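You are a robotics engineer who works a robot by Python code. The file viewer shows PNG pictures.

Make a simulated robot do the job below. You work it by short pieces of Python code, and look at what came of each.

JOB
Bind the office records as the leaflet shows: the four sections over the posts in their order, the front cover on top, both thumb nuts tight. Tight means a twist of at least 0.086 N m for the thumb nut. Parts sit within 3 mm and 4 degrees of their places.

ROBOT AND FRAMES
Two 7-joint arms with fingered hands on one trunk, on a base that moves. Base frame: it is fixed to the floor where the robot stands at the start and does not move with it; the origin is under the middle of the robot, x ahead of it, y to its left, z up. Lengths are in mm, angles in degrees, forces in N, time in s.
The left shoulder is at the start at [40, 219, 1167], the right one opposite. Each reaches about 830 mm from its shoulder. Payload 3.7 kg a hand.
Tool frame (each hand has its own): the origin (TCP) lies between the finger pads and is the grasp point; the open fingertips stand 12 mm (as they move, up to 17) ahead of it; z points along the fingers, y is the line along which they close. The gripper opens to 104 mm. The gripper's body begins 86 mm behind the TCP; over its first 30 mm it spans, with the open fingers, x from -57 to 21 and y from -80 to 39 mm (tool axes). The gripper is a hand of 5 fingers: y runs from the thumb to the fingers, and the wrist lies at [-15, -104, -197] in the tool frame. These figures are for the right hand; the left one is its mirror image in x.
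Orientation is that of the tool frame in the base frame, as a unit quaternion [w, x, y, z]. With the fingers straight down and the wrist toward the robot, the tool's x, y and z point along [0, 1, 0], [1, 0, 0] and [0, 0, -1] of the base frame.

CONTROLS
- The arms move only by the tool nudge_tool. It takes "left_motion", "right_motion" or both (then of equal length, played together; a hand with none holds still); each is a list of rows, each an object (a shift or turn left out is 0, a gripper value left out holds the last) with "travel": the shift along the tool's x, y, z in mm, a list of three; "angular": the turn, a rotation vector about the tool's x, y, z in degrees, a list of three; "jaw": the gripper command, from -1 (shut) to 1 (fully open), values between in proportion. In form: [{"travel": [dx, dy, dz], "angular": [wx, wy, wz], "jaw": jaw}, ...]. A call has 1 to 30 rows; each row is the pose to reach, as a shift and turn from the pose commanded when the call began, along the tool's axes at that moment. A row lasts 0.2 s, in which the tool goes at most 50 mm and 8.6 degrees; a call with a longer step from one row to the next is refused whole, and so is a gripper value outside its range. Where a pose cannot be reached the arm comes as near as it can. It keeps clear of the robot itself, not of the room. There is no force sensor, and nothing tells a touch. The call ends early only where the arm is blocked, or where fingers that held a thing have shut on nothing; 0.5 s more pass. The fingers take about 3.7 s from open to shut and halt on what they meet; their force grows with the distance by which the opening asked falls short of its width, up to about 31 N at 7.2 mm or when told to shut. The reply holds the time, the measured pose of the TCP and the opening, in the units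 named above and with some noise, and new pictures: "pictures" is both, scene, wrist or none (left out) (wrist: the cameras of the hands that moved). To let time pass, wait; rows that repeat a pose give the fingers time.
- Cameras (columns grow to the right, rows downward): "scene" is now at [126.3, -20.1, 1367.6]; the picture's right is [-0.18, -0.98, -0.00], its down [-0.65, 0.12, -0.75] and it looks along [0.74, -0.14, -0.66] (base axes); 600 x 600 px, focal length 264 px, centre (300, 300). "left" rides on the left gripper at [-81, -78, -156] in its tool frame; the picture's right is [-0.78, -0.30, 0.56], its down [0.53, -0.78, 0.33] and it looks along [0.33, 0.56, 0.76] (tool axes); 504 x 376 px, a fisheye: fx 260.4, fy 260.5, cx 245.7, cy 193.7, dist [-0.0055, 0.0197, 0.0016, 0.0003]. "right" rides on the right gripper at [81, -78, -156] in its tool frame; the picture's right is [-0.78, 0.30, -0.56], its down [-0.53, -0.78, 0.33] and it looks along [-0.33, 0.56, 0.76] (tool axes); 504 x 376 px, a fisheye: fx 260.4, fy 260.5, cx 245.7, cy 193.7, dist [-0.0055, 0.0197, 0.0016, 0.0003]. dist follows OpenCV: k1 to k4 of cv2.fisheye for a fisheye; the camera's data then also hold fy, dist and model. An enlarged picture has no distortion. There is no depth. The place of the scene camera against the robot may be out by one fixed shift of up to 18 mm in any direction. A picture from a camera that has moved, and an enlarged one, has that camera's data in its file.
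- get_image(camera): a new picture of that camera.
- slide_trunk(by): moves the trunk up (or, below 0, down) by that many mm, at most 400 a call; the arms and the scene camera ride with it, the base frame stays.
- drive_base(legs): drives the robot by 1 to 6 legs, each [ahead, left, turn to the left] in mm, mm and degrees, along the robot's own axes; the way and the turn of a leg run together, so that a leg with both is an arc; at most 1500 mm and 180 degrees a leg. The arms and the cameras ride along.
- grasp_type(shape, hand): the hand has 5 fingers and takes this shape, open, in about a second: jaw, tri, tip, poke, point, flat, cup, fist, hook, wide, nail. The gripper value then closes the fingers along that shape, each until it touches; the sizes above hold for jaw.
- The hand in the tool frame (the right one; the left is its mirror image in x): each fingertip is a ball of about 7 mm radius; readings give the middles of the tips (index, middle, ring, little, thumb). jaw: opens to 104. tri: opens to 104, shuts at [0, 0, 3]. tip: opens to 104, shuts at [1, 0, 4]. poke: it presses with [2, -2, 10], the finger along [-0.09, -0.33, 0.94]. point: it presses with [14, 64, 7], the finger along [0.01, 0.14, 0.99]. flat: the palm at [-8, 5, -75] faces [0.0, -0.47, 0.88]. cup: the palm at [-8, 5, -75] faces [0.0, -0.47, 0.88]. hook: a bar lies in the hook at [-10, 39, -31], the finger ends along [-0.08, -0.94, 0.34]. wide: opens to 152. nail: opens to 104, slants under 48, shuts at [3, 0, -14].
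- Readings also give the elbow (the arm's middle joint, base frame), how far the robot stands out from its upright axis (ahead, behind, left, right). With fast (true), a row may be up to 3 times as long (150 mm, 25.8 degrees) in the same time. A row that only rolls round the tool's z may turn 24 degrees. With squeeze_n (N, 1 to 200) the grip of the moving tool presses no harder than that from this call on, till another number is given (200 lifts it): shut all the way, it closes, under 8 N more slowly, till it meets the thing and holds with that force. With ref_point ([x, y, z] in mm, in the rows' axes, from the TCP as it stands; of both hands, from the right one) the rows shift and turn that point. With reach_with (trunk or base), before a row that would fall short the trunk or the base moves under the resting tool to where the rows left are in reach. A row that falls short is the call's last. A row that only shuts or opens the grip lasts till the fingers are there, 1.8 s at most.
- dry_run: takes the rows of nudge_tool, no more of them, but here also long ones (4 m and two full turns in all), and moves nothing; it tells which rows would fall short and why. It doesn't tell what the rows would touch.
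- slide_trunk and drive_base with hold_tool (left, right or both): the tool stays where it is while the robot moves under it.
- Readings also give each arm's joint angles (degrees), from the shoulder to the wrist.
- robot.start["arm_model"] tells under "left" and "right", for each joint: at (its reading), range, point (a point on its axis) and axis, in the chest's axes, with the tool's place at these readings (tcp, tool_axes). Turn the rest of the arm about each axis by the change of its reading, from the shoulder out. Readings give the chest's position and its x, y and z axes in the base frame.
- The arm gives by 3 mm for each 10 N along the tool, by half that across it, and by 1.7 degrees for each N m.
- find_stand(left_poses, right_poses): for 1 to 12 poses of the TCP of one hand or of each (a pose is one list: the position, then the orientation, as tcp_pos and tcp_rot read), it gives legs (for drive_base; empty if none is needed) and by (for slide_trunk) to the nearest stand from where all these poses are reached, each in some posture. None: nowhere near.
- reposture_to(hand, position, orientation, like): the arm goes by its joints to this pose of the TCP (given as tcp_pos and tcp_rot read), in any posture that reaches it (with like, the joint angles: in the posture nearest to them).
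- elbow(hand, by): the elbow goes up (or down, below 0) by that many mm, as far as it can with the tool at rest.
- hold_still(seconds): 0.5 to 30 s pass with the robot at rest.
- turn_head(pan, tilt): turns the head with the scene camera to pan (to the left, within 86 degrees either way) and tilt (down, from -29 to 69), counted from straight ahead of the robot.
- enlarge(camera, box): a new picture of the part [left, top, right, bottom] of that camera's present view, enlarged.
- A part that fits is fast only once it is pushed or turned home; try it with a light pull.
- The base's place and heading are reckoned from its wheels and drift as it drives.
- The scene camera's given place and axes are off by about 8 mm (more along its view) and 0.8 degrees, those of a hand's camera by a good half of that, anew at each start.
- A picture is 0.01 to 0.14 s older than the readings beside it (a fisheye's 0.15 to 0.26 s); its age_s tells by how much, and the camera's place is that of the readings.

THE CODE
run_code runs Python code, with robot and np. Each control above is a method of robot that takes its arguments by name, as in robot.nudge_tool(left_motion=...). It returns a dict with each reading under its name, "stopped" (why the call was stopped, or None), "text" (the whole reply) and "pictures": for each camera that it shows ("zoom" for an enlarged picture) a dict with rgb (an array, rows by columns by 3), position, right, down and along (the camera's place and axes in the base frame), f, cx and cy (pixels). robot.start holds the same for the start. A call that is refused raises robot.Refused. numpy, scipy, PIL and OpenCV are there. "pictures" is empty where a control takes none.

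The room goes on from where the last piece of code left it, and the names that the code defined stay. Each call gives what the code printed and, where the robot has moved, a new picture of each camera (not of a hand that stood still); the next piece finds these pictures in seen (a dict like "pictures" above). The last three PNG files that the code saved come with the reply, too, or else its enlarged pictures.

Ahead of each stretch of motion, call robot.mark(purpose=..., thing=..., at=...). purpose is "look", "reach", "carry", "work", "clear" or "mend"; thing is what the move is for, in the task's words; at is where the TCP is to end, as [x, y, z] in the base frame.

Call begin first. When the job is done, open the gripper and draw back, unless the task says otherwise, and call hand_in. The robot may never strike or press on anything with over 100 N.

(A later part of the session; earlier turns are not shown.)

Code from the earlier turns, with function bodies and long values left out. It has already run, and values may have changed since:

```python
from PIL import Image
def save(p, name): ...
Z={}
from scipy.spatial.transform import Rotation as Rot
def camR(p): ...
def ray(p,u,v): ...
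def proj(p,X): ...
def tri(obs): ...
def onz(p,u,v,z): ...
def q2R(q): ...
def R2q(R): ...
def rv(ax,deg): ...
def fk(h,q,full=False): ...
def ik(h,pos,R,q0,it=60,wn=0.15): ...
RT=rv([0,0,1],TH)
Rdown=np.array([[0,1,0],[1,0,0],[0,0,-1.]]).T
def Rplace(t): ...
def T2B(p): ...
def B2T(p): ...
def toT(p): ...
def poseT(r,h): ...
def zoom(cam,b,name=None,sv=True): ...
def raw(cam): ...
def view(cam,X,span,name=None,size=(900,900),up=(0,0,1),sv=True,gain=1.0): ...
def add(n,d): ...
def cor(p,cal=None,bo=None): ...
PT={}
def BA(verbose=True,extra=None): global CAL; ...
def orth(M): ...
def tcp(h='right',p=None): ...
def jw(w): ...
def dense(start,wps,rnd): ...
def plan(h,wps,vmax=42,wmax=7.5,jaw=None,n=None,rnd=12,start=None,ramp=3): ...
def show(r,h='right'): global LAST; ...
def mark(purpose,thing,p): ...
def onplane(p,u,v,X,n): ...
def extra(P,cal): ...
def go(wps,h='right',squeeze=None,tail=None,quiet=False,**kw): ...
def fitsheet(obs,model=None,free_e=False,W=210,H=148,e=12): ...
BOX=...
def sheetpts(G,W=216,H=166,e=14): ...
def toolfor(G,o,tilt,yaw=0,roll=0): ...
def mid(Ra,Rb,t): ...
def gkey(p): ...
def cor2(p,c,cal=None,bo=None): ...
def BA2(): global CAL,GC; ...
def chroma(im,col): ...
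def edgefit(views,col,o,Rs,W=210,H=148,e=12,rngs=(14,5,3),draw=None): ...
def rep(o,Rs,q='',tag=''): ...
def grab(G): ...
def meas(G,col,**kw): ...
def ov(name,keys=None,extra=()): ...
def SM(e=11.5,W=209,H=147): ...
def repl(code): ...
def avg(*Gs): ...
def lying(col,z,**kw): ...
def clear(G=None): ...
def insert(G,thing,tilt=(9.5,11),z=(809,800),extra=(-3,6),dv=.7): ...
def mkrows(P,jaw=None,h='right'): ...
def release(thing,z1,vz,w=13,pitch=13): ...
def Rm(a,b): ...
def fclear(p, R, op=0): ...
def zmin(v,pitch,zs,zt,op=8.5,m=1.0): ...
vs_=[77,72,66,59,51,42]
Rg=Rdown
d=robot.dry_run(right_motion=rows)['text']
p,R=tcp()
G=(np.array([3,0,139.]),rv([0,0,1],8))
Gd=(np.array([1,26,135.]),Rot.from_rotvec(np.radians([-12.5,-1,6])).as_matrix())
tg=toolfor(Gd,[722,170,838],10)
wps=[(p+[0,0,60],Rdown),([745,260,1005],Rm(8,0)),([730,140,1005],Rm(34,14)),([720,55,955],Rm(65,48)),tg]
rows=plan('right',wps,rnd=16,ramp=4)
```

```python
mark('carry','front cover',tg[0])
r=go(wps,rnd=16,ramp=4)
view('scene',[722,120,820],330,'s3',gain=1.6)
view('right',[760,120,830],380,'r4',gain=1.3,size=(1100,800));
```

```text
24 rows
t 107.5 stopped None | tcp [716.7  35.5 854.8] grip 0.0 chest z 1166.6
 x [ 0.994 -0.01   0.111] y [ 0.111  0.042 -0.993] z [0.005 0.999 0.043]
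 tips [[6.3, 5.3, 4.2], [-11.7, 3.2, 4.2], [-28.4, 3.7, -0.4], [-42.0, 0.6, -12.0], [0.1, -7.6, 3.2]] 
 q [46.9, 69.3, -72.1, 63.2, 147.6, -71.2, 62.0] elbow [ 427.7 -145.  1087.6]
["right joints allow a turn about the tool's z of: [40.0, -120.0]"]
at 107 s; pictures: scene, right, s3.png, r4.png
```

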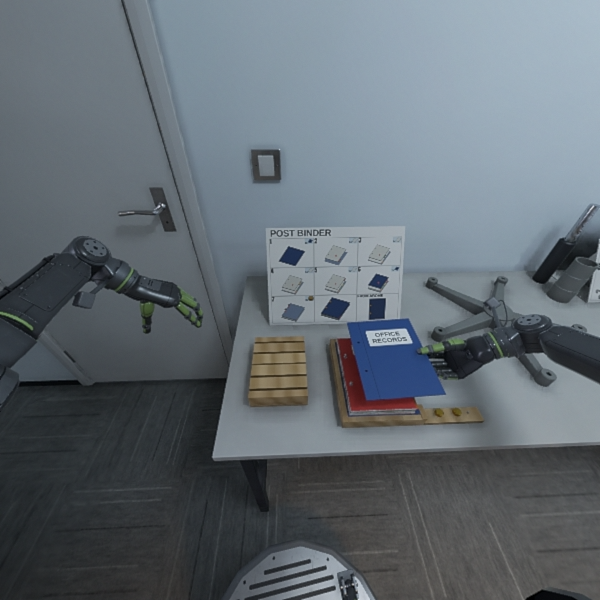

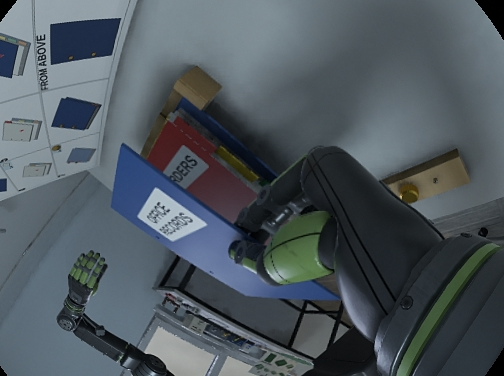

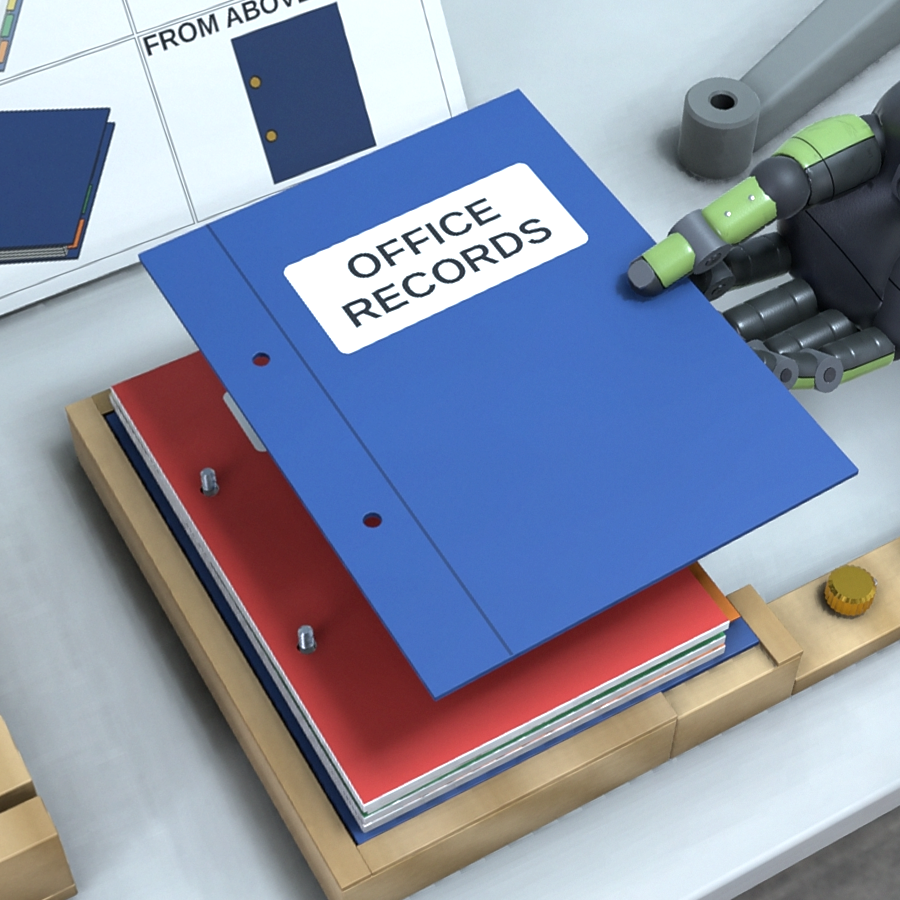

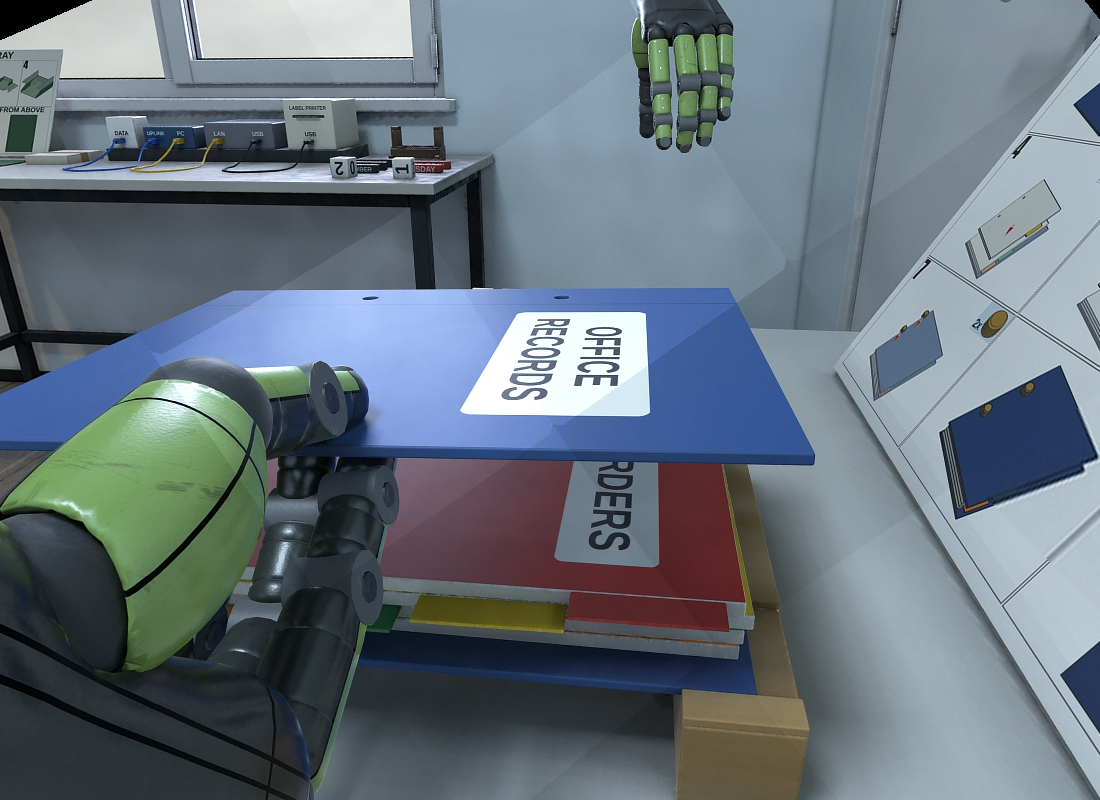

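```python
ob={'s3':dict(TL=(518,89),TR=(858,470),BL=(138,255),BR=(436,695),h2=(261,358.5),h1=(372.5,520)),'r4':dict(TL=(815,455),BL=(729,288),BR=(233,291),h1=(371,298),h2=(561.5,297))}
for W,H in [(216,166),(215.3,165),(216,165)]:
    G=fitsheet(ob,free_e=True,W=W,H=H,e=15)
G=fitsheet({'s3':ob['s3']},free_e=True,W=216,H=166,e=15)
G=fitsheet({'r4':ob['r4']},free_e=False,W=216,H=166,e=15)
print(tri([(cor(Z['s3']),372.5,520),(cor(Z['r4']),371,298)]),tri([(cor(Z['s3']),261,358.5),(cor(Z['r4']),561.5,297)]))
P1=onz(cor(Z['s3']),305.3,630,802.8);P2=onz(cor(Z['s3']),207.3,471.7,802.8);print(P1,P2)
```

```text
in tool [ -0.1   7.8 136.2] rot [-4.7 -1.6  4.9] e 16.4 res [ 2.2  1.2  2.9  2.2  0.2  1.  -1.   4.7  1.5  2.2  1.1  1.6  5.4 -0.5  2.1 -0.   0.6 -4.  -0.2 -2.3  2.1 -0.7]
holes [678.1 171.2 851.9] [758.1 172.5 854. ] tilt 2.3 roll 1.5
in tool [ -0.    7.8 136.1] rot [-4.7 -1.6  4.8] e 15.8 res [ 1.3  2.   0.9  2.   1.7  0.8  0.2  3.   1.4  2.1  1.1  1.5  4.2 -1.1  1.6  0.   0.9 -3.3  0.1 -2.   2.4 -0.6]
holes [678.2 171.1 851.8] [758.2 172.6 854. ] tilt 2.3 roll 1.5
in tool [ -0.1   7.8 136.1] rot [-4.8 -1.6  4.9] e 15.9 res [ 1.2  1.8  1.6  2.7  1.5  0.6  0.   3.8  1.5  2.2  1.   1.4  4.9 -1.2  2.4  0.6  0.3 -4.  -0.  -2.3  2.3 -0.5]
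holes [678.2 171.2 851.9] [758.2 172.5 853.9] tilt 2.4 roll 1.4
in tool [  2.    9.9 135.5] rot [-4.5 -1.8  4.7] e 15.8 res [-0.1  0.4 -0.1 -0.5  0.1 -0.8 -0.1  0.7  0.1  0.8 -0.  -0.6]
holes [680.5 170.4 849.8] [760.4 172.1 852.2] tilt 2.1 roll 1.7
in tool [ -1.1   8.9 137.9] rot [-4.6 -1.5  4.4] e 15.0 res [-0.   0.  -0.2  0.   0.1  0.  -0.4 -0.   0.4  0. ]
holes [677.3 173.  850.4] [757.2 174.4 853.2] tilt 2.3 roll 2.0
(array([678.7, 170.8, 851.3]), [0.5, 0.5]) (array([758. , 172.6, 854.2]), [0.9, 0.9])
[681.1 198.1 802.8] [761.1 198.  802.8]
at 107 s; pictures: none, as the robot has not moved
```

```python
PC=(P1+P2)/2;PY=np.degrees(np.arctan2(P2[1]-P1[1],P2[0]-P1[0]))
G=(np.array([0.2,8.5,136.0]),Rot.from_rotvec(np.radians([-4.7,-1.7,4.7])).as_matrix())
t1=toolfor(G,PC+[0,-3,22],8,yaw=PY);tg=toolfor(G,PC+[0,1,13],8,yaw=PY)
mark('carry','front cover',tg[0])
r=go([t1,tg],vmax=11,wmax=2.5,ramp=3,rnd=2,squeeze=13)
r=robot.hold_still(seconds=.5);print(r['right_fingertips'])
view('scene',[722,120,820],330,'s3',gain=1.6)
view('left',[721,198,805],140,'l4',gain=1.5,size=(1200,500));
view('right',[760,120,830],380,'r4',gain=1.3,size=(1100,600));
```

```text
6 rows
t 109.0 stopped None | tcp [715.9  65.6 831.7] grip 0.0 chest z 1166.6
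 x [ 0.996 -0.021  0.083] y [ 0.082 -0.052 -0.995] z [ 0.026  0.998 -0.05 ]
 tips [[5.9, 5.7, 3.7], [-11.1, 5.5, 3.6], [-28.4, 3.7, -0.4], [-42.0, 0.6, -12.0], [0.1, -7.6, 3.2]] 
 q [47.4, 69.3, -73.9, 70.6, 141.2, -62.5, 69.5] elbow [ 427.7 -145.  1087.6]
["right joints allow a turn about the tool's z of: [50.0, -130.0]"]
[[5.9, 5.7, 3.7], [-11.1, 5.5, 3.6], [-28.4, 3.7, -0.4], [-42.0, 0.6, -12.0], [0.1, -7.6, 3.2]]
at 110 s; pictures: scene, right, s3.png, l4.png, r4.png
```

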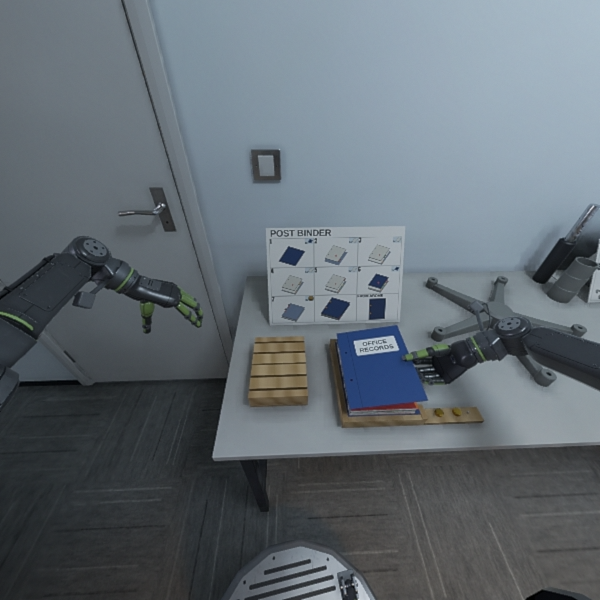

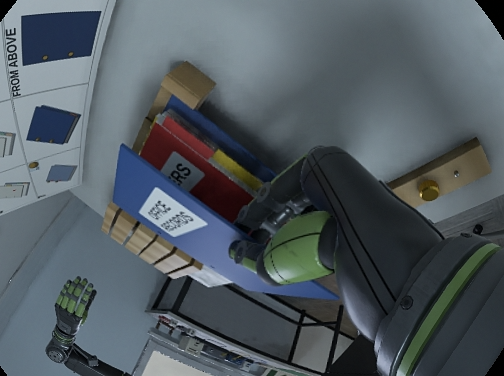

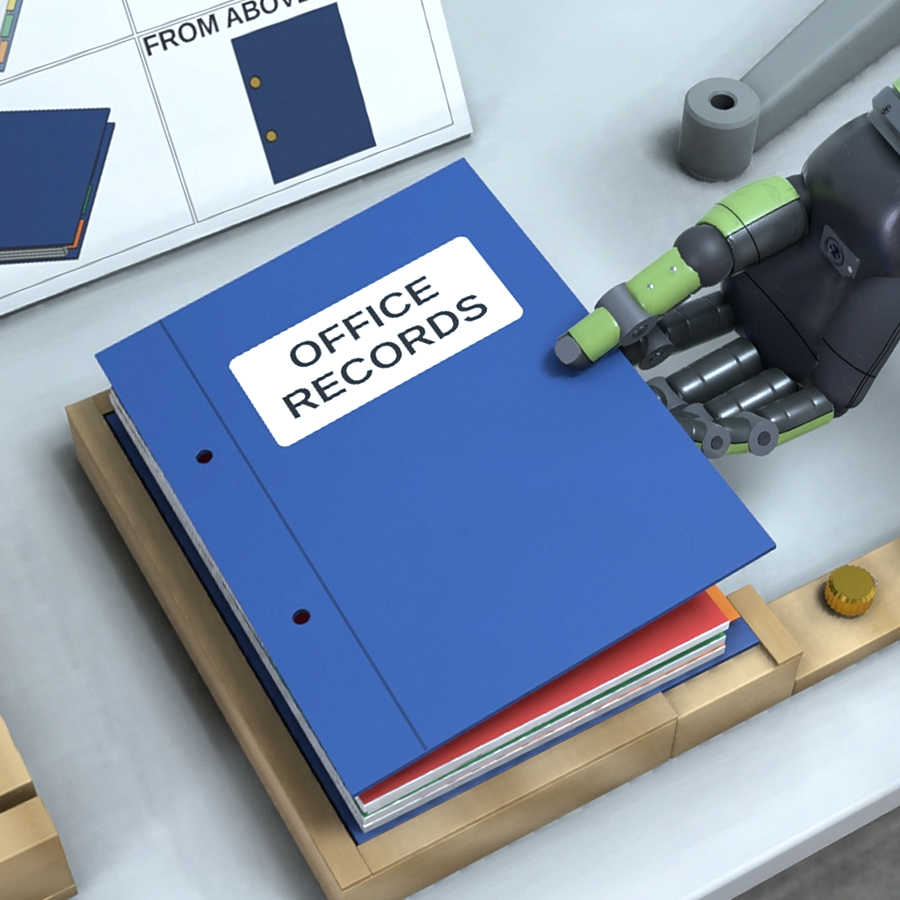

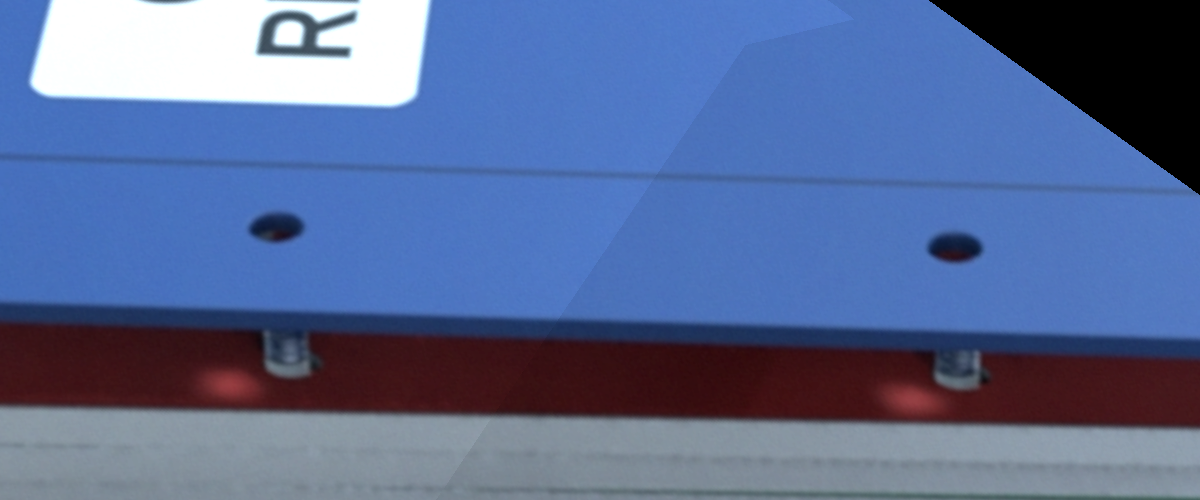

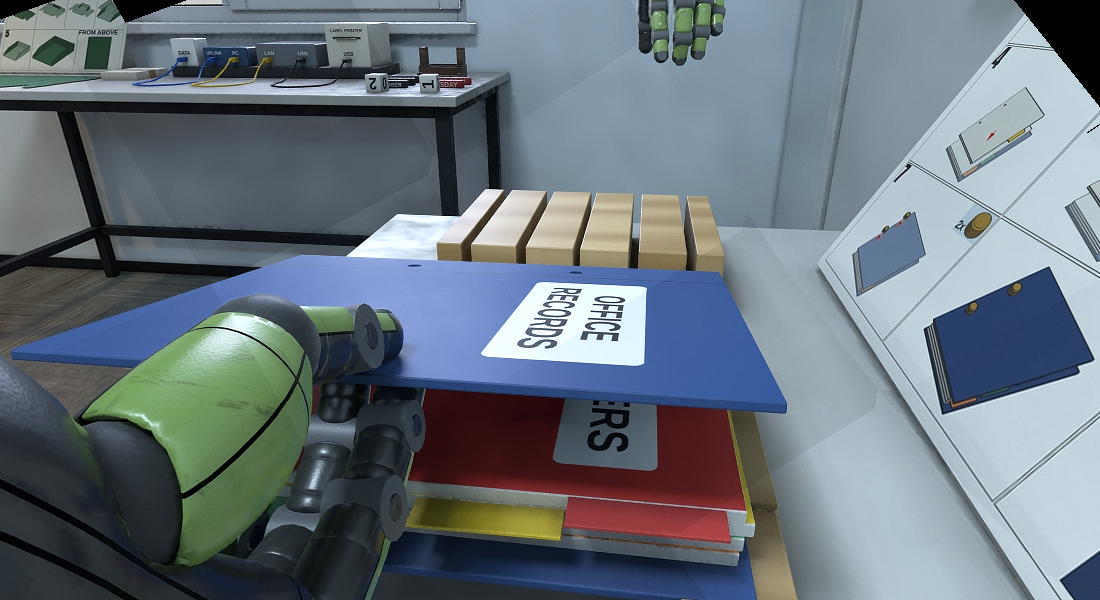

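```python
ob={'s3':dict(TL=(463,157),TR=(776,544),BL=(95,355),BR=(352,795),h2=(204.5,456.5),h1=(301,616.5)),'r4':dict(TL=(787,405),BL=(720,271),BR=(300,255),TR=(11,352),h1=(415,265.5),h2=(576,272.5))}
G=fitsheet(ob,free_e=True,W=215.6,H=165.5,e=16)
off=(proj(cor(Z['l4']),[P1,P2])-[(959,310),(284.5,297)]);print(off);off=off.mean(0)
H1=tri([(cor(Z['s3']),301,616.5),(cor(Z['l4']),*(off+(955,247.5)))]);H2=tri([(cor(Z['s3']),204.5,456.5),(cor(Z['l4']),*(off+(276.5,227)))]);print(H1,H2)
for tl,z in [(9,800),(10,800.5),(11,801)]:
    t2=toolfor(G,[721,198.5,z],tl);print(tl,z,t2[0],fclear(*t2),fclear(t2[0]+[0,-.7,-1],rv([1,0,0],-6)@t2[1]))
print([zmin(v,17,794.5,788) for v in [64,59,53,48,45]])
```

```text
in tool [  1.1  14.1 133.7] rot [-7.2 -1.1  4. ] e 16.4 res [ 0.4  1.9 -0.4  3.9 -1.5  0.  -1.5  2.3  0.3  0.3  0.7  1.4  6.3 -0.1  1.3  0.6  0.6 -1.3 -4.6 -0.9 -0.9 -0.6  1.4 -0.4]
holes [681.4 198.8 810.5] [761.4 198.  811.4] tilt 10.1 roll 0.6
[[ -3.2 -12.4]
 [ -3.4 -10.5]]
(array([681.8, 198.9, 811.2]), [0.1, 0.1]) (array([761.6, 198. , 811.9]), [0.3, 0.3])
9 800 [717.   65.4 818.1] [789.2, 783.5] [790.3, 785.7]
10 800.5 [717.   65.7 820.9] [792.8, 787.1] [793.2, 789.3]
11 801 [717.   66.1 823.7] [795.6, 790.2] [796.1, 792.4]
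[822.2, 821.5, 815.8, 810.7, 808.9]
at 110 s; pictures: none, as the robot has not moved
```

```python
p,R=tcp();G=(R.T@((H1[0]+H2[0])/2-p),G[1])
r=insert(G,'front cover',tilt=(10.6,11),z=(806.5,801),extra=(-1,4),dv=.45)
view('scene',[722,130,800],300,'s3',gain=1.6)
view('left',[721,198,805],140,'l4',gain=1.5,size=(1200,500));
```

```text
t 111.8 stopped None | tcp [716.7  65.1 823.1] grip 0.0 chest z 1166.6
 x [ 0.998 -0.006  0.069] y [ 0.068 -0.135 -0.989] z [ 0.015  0.991 -0.134]
 tips [[5.9, 5.7, 3.7], [-11.1, 5.5, 3.6], [-28.4, 3.7, -0.4], [-42.0, 0.6, -12.0], [0.1, -7.6, 3.2]] 
 q [49.6, 69.4, -75.5, 72.4, 135.1, -61.2, 74.2] elbow [ 430.6 -147.1 1087.2]
["right joints allow a turn about the tool's z of: [50.0, -130.0]"]
at 112 s; pictures: scene, right, s3.png, l4.png
```

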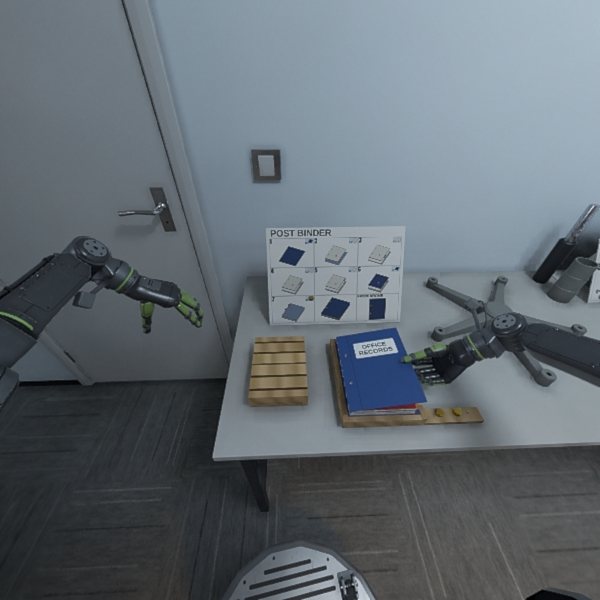

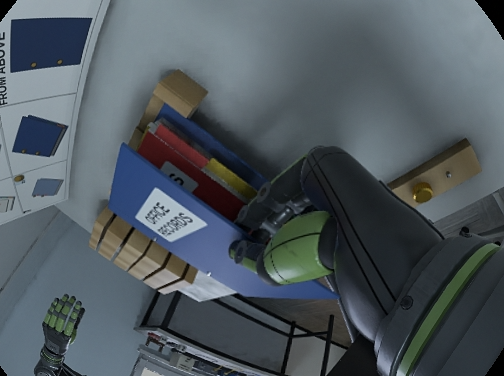

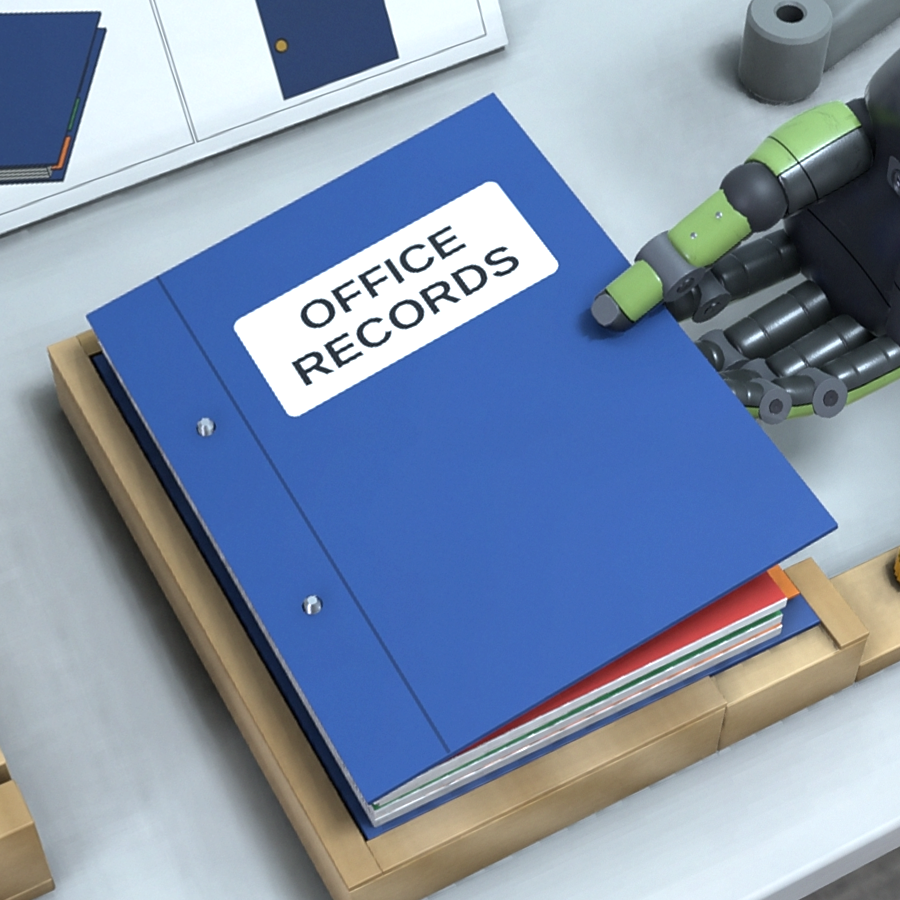

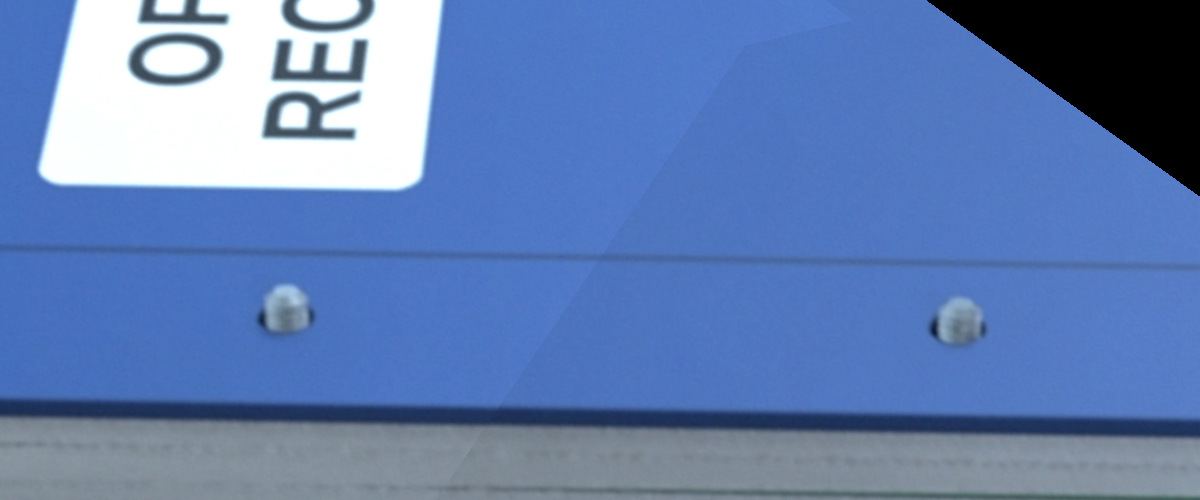

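```python
r=release('front cover',822.7,[(59,821.5),(53,817),(47,811.5),(40,807),(32,805),(22,805),(12,809)],pitch=16)
view('scene',[722,130,790],300,'s3',gain=1.6)
view('left',[721,198,805],140,'l4',gain=1.5,size=(1200,500));
view('scene',[618,-10,765],150,'n_s1',size=(700,700),gain=1.4,sv=False)
Image.fromarray(np.hstack([Z['n_s1']['rgb'],Z['n_r1']['rgb']])).save('nn.png')
```

```text
t 114.2 stopped None | tcp [715.7  11.5 809.6] grip 12.0 chest z 1166.7
 x [ 1.   -0.02  0.  ] y [-0.005 -0.278 -0.96 ] z [ 0.02   0.96  -0.279]
 tips [[6.5, 14.0, 4.4], [-10.9, 14.0, 4.0], [-27.9, 14.3, 0.3], [-43.3, 16.0, -11.9], [-0.6, -13.6, 2.8]] 
 q [52.3, 69.9, -76.7, 66.6, 127.6, -66.7, 77.7] elbow [ 430.1 -147.2 1093.3]
["right joints allow a turn about the tool's z of: [40.0, -120.0]"]
at 114 s; pictures: scene, right, s3.png, l4.png, nn.png
```

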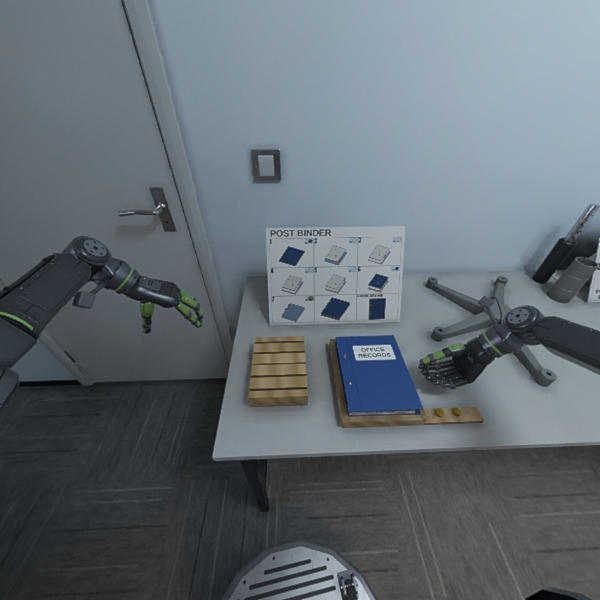

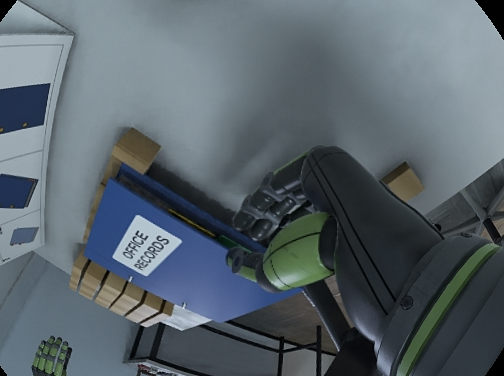

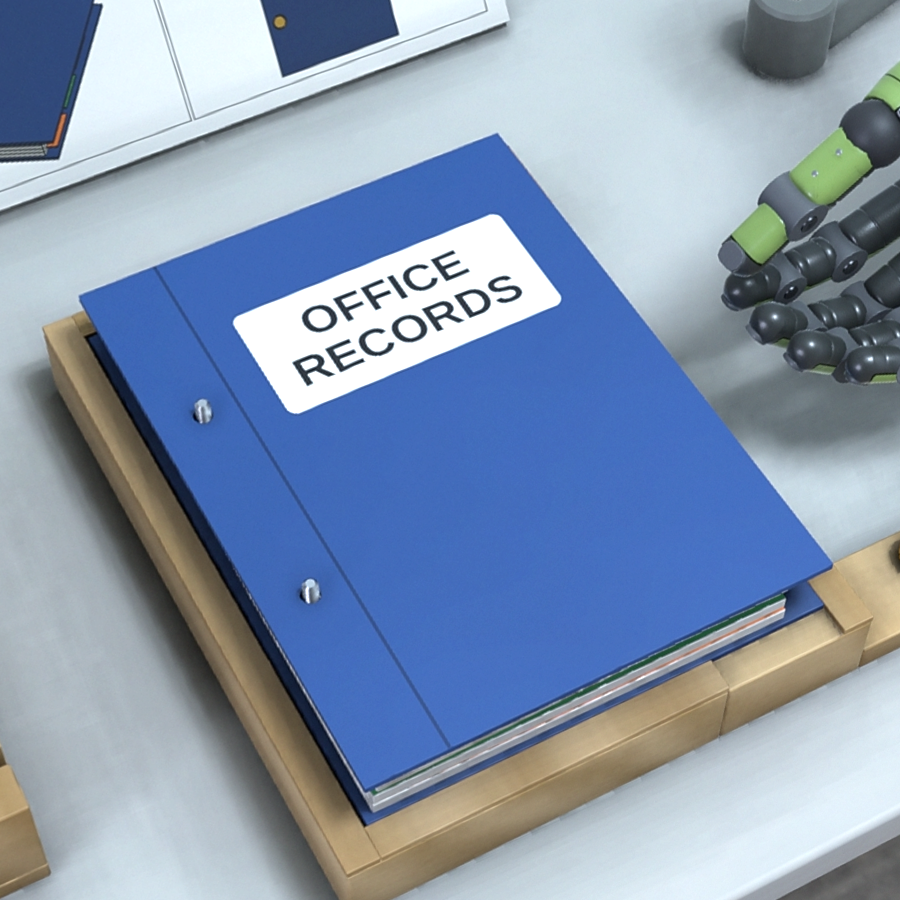

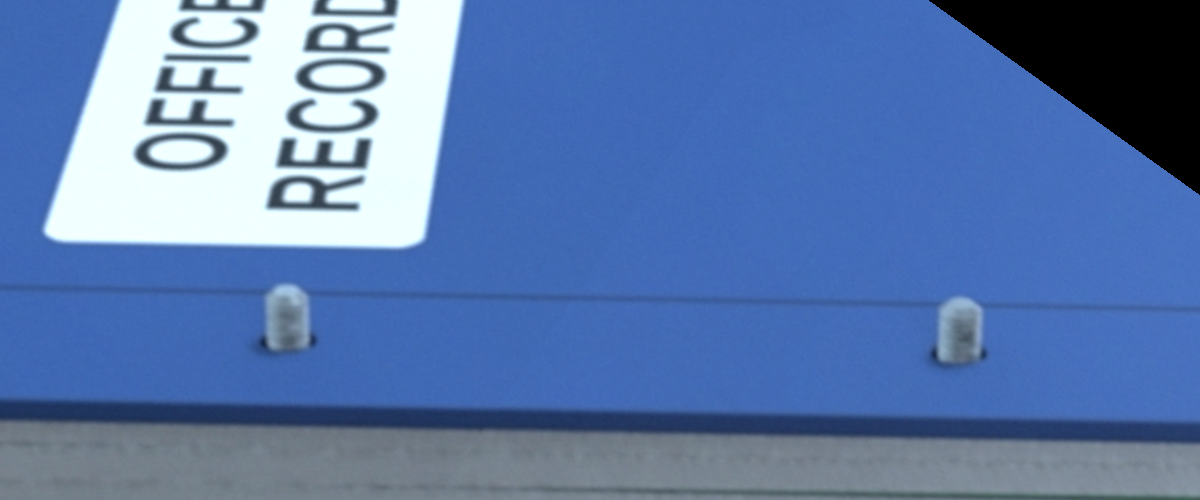

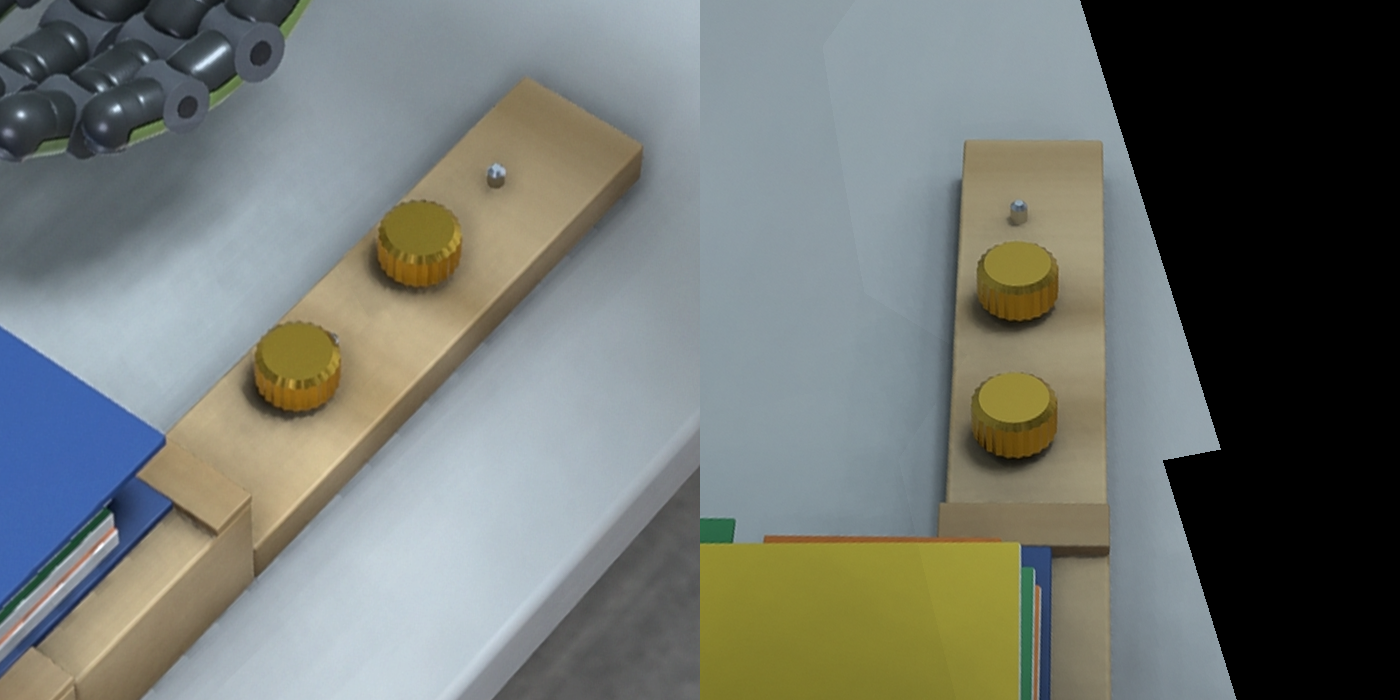

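```python
N={}
for k,a,b in [('A',(297,350),(314,397)),('B',(419,227),(318,263)),('pin',(496,166),(319,203)),('c1',(526,78),(264,141)),('c2',(644,146),(403,142)),('st2',(251,495),(408,505)),('st1',(166,439),(240,502))]:
    N[k],e=tri([(cor(Z['n_s1']),*a),(cor(Z['n_r1']),*b)]);print(k,N[k],e)
print('A',tri([(cor(Z['n_s1']),297,350),(cor(Z['n_r1']),314,397),(cor(Z['r1']),1148,779)]))
print(PT['st_N2'],PT['st_N1'])
P1=onz(cor(Z['s3']),309.5,582.5,802.8);P2=onz(cor(Z['s3']),202.7,402.7,802.8);print(P1,P2)
ch=B2T(LAST['chest position']);Rc=RT.T@np.array(LAST['chest axes']).T
def Ry(a): return rv([0,0,1],a)@Rdown
for nm,pp in [('nutA',[620,10,775]),('post1',[681,198,812]),('post2',[761,198,812])]:
    print(nm)
    for sg in (1,-1):
        q=np.array([60,45,-75,105,35,-80,85.])
        for a in range(0,241,10):
            q,e,m=ik('right',Rc.T@(np.array(pp)-ch),Rc.T@Ry(sg*a),q,it=25,wn=.1)
            if a%30==0 or e>1: print('  ',sg*a,q,round(e,1),round(m))
            if e>1: break
```

```text
A [622.8  -4.  761.3] [0.2, 0.2]
B [622.7 -46.6 761.6] [0.3, 0.3]
pin [623.  -75.7 754.6] [0.2, 0.2]
c1 [ 636.9 -106.1  748. ] [0.8, 0.8]
c2 [ 602.8 -105.3  749. ] [0.4, 0.4]
st2 [603.1  35.5 770.1] [0.3, 0.3]
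st1 [635.8  25.  755.2] [3.7, 3.7]
A (array([622.3,  -3.8, 761.7]), [0.2, 0.6, 0.8])
[601.1  38.  773.5] [634.5  37.4 773.5]
[681.5 198.1 802.8] [761.1 197.8 802.8]
nutA
   0 [ 37.9  87.6 -81.1 123.3  15.  -41.6  83.8] 0.0 21
   30 [ 33.3  90.3 -74.9 114.7  50.6 -17.1  25.9] 0.0 29
   60 [ 31.4  86.7 -67.3 103.2 117.7 -29.7 -63.3] 0.0 41
   90 [ 29.3  77.9 -55.7  91.7 119.1 -57.8 -89.8] 0.0 45
   120 [  34.5   67.6  -52.    82.9  109.4  -83.1 -108.7] 0.0 32
   150 [  47.5   61.7  -65.    79.3  102.6  -96.7 -129. ] 0.0 18
   180 [  61.4   58.3  -84.7   82.    97.  -100.7 -148.6] 0.0 14
   210 [  71.9   56.1 -101.1   90.1   88.2 -100.  -165.8] 0.0 6
   230 [  79.7   55.  -113.3   97.4   81.5  -96.5 -172. ] 14.1 0
   0 [ 37.9  87.6 -81.1 123.3  15.  -41.6  83.8] 0.0 21
   -30 [ 32.5  79.  -72.6 126.1  17.1 -71.2 105.9] 0.0 18
   -60 [ 31.   67.8 -64.3 122.2  25.3 -96.4 123.8] 0.0 19
   -90 [  36.1   59.4  -62.8  113.    38.2 -112.   145.3] 0.0 3
   -120 [  47.7   56.4  -71.1  101.3   58.9 -114.4  171.2] 0.0 1
   -130 [  44.3   54.6  -64.5   97.5   61.5 -115.   172. ] 26.4 0
post1
   0 [ 53.1  54.  -79.8 121.9  24.5 -76.6  81.7] 0.0 22
   30 [ 53.5  61.5 -78.8 118.7  38.  -51.5  47.2] 0.0 25
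   60 [ 57.6  62.5 -80.1 109.2  73.6 -40.2  -6.6] 0.0 35
   90 [ 55.5  56.5 -72.3  96.3 100.2 -55.9 -55.1] 0.0 48
   120 [ 56.9  46.8 -68.2  83.2 105.5 -78.5 -84.6] 0.0 36
   150 [  64.6   38.1  -76.7   72.8  106.7  -94.  -109.7] 0.0 21
   180 [  73.2   30.9  -91.1   68.4  106.5 -101.7 -133.7] 0.0 13
   210 [  79.5   25.8 -103.    71.7  101.7 -104.1 -155.1] 0.0 11
   240 [  84.6   23.6 -111.9   81.5   92.7 -102.3 -172. ] 5.0 0
   0 [ 53.1  54.  -79.8 121.9  24.5 -76.6  81.7] 0.0 22
   -30 [  52.5   43.3  -77.8  117.6   24.3 -101.2  106. ] 0.0 14
   -60 [  61.8   34.9  -85.6  107.5   39.7 -113.8  136.3] 0.0 1
   -90 [  74.8   28.5  -98.8   94.4   66.5 -111.4  166.3] 0.0 4
   -100 [  76.    27.1  -99.6   89.9   72.9 -111.1  172. ] 5.2 0
post2
   0 [ 57.8  48.5 -77.9 105.1  31.1 -69.2  72.3] 0.0 39
   30 [ 58.5  53.9 -77.5 101.1  49.5 -47.9  33.9] 0.0 43
   60 [ 59.6  52.8 -75.4  89.8  85.3 -44.8 -22.3] 0.0 54
   90 [ 57.7  44.4 -65.7  73.7 101.6 -65.8 -65.5] 0.0 49
   120 [ 62.7  33.3 -65.6  55.2 103.6 -87.5 -96.7] 0.0 28
   150 [  70.3   21.7  -75.9   36.8  102.9 -102.2 -127.3] 0.0 13
   180 [  74.3   12.1  -87.5   26.4   98.1 -110.1 -156.5] 0.0 5
   210 [  77.    11.7  -98.3   36.5   93.4 -110.2 -172. ] 15.9 0
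   0 [ 57.8  48.5 -77.9 105.1  31.1 -69.2  72.3] 0.0 39
   -30 [ 57.1  38.9 -75.7 100.8  27.2 -92.4  97.2] 0.0 23
   -60 [  62.7   30.   -80.    89.4   36.  -107.1  122.7] 0.0 8
   -90 [  71.4   22.5  -89.5   73.3   56.4 -110.9  148.4] 0.0 4
   -120 [  77.3   15.9  -98.6   54.7   79.2 -109.3  167.9] 0.0 4
   -130 [  78.    14.1 -100.4   48.4   85.7 -109.1  172. ] 4.5 0
at 114 s; pictures: none, as the robot has not moved
```

```python
BOX['stack']=([612,47,742],[830,215,798]);BOX['strip']=([601,-104,742],[636,37,766])
NA=np.array([620.8,-1.5,765.]);NB=np.array([620.7,-44,765.])
Rn=Ry(20)@rv([1,0,0],-2)
NT=np.array([-2.0,0,-0.7])   # nut top centre wanted in the tool frame
pg=NA-Rn@NT
p,R=tcp()
wps=[([700,0,850],mid(R,Rn,.22)),(pg+[5,0,80],mid(R,Rn,.85)),(pg+[0,0,50],Rn),(pg+[0,0,22],Rn)]
rows=plan('right',wps,rnd=14,jaw=jw(30),ramp=4);clear();print(len(rows))
d=robot.dry_run(right_motion=rows)['text'];print(d)
if d.startswith('every row'):
    mark('reach','thumb nut',wps[-1][0])
    r=go(wps,rnd=14,jaw=jw(30),ramp=4)
    r=robot.hold_still(seconds=.5)
    view('right',NA+[0,0,5],120,'r3',gain=1.3,size=(800,800));ov('r3',extra=[NA,NB])
    view('scene',NA+[0,0,5],120,'s3',gain=1.5,size=(800,800));ov('s3',extra=[NA,NB])
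```

```text
['strip 23', 'strip 26', 'strip 31', 'strip 41', 'strip 47', 'strip 48', 'strip 46', 'strip 44', 'strip 43', 'strip 43', 'strip 44', 'strip 45', 'stack 47', 'stack 46', 'stack 45', 'stack 44', 'stack 38', 'stack 29', 'stack 22', 'tray 17', 'strip 10']
21
every row is in reach
right fingertips at the last pose, as now bent (base frame): [[562.0, -295.0, 782.0], [560.0, -311.0, 782.0], [557.0, -328.0, 786.0], [556.0, -343.0, 798.0], [534.0, -296.0, 782.0]]
21 rows
t 119.3 stopped None | tcp [623.9  -3.6 786.3] grip 27.7 chest z 1167.6
 x [-0.343  0.939 -0.   ] y [0.939 0.343 0.032] z [ 0.03   0.011 -0.999]
 tips [[6.3, 22.2, 3.5], [-10.2, 21.6, 3.5], [-28.1, 21.4, 0.1], [-42.8, 24.2, -12.0], [-0.3, -23.4, 3.1]] 
 q [50.6, 92.8, -92.3, 117.6, 30.6, -19.5, 52.7] elbow [ 334.1 -183.9 1164.4]
["right joints allow a turn about the tool's z of: [140.0, 0.0]"]
at 120 s; pictures: scene, right, r3.png, s3.png
```

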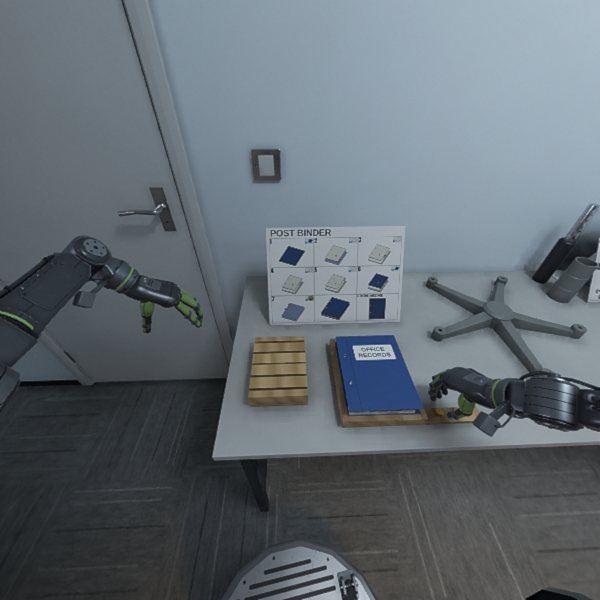

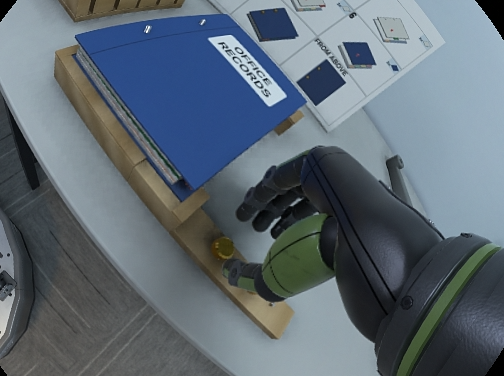

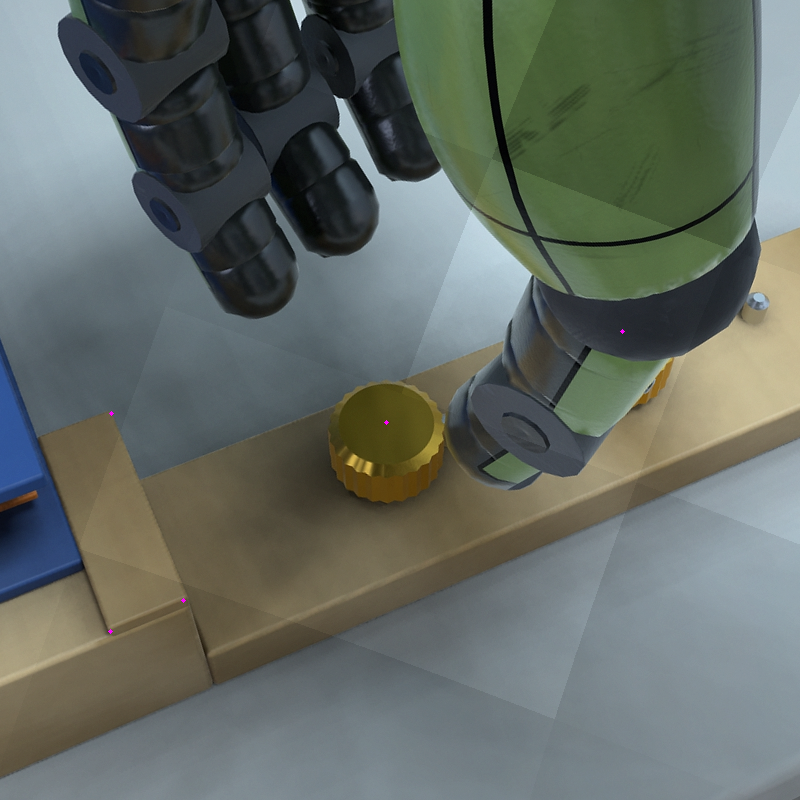

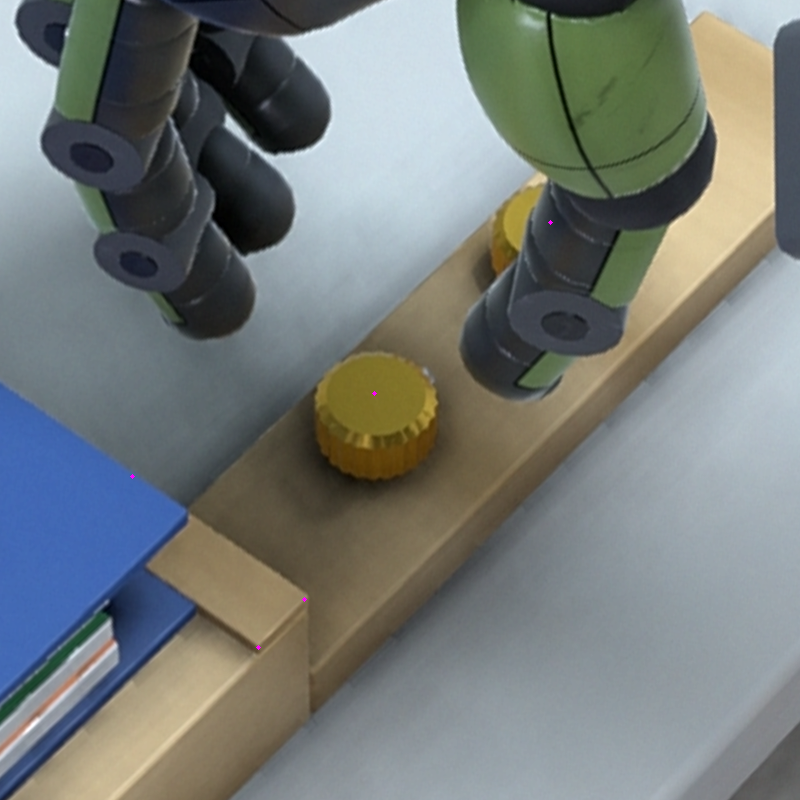

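```python
p,R=tcp();tips=p+np.array(r['right_fingertips'])@R.T
print(proj(cor(Z['r3']),tips),proj(cor(Z['s3']),tips))
for a,b in [((250,272),(207,292)),((332,212),(247,207)),((497,437),(512,350))]:
    X,e=tri([(cor(Z['r3']),*a),(cor(Z['s3']),*b)]);print(R.T@(X-p),e)
for k,a,b in [('A',(387,422),(376,393)),('strip top',(207,656),(310,677)),('table',(213,684),(311,714)),('stop',(185,599),(306,597))]:
    print(k,*tri([(cor(Z['r3']),*a),(cor(Z['s3']),*b)]),onplane(Z['r3'],*a,[601,0,0],np.array([1,0,0])))
print('dia',116/Z['r3']['f']*np.linalg.norm(NA-cor(Z['r3'])['position']),123/Z['s3']['f']*np.linalg.norm(NA-cor(Z['s3'])['position']))
```

```text
[[255.  273.9]
 [336.8 217.7]
 [419.1 144.2]
 [474.9  32.5]
 [506.6 431.6]] [[210.2 293.1]
 [252.7 211.6]
 [295.1 110.5]
 [312.2 -16.2]
 [517.1 345.4]]
[ 7.  22.4  2.6] [0.0, 0.0]
[-10.   22.4   2.6] [0.1, 0.1]
[  1.8 -23.3   1.9] [0.2, 0.2]
A [620.6  -1.6 765.4] [0.1, 0.1] [601.    7.2 798.7]
strip top [601.6  37.  752. ] [0.2, 0.2] [601.   37.1 753.7]
table [601.1  37.4 742.6] [0.1, 0.1] [601.   37.4 743.1]
stop [601.1  37.7 773.9] [0.0, 0.0] [601.   37.8 774. ]
dia 18.161144811621245 18.467653850927785
at 120 s; pictures: none, as the robot has not moved
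```

```python
NA=np.array([620.6,-1.6,765.4]);NT=np.array([-1.0,-.3,-1.5]);pg=NA-Rn@NT
mark('reach','thumb nut',pg)
r=go([(pg+[0,0,12],Rn),(pg,Rn)],vmax=8,ramp=2,rnd=2,tail=[-1],squeeze=10)
r=robot.hold_still(seconds=.5);print(r['right_fingertips'],r['right_grip_width'])
view('right',NA,70,'r3',gain=1.3,size=(700,700));ov('r3',extra=[NA,NB])
view('scene',NA,70,'s3',gain=1.5,size=(700,700));ov('s3',extra=[NA,NB])
```

```text
5 rows
t 122.3 stopped None | tcp [619.5   0.8 763.3] grip 16.6 chest z 1167.6
 x [-0.339  0.941 -0.002] y [0.94  0.338 0.038] z [ 0.037  0.011 -0.999]
 tips [[5.7, 18.0, 4.7], [-10.8, 9.7, 1.9], [-28.2, 9.1, -0.7], [-42.4, 10.4, -12.0], [-0.1, -20.1, 3.0]] 
 q [49.2, 90.2, -95.1, 115.8, 17.1, -18.8, 65.3] elbow [ 343.8 -181.6 1153.9]
["right joints allow a turn about the tool's z of: [140.0, 0.0]"]
[[5.7, 18.0, 4.7], [-10.8, 9.7, 1.9], [-28.2, 9.1, -0.7], [-42.4, 10.4, -12.0], [-0.1, -20.1, 3.0]] 16.1
at 123 s; pictures: scene, right, r3.png, s3.png
```

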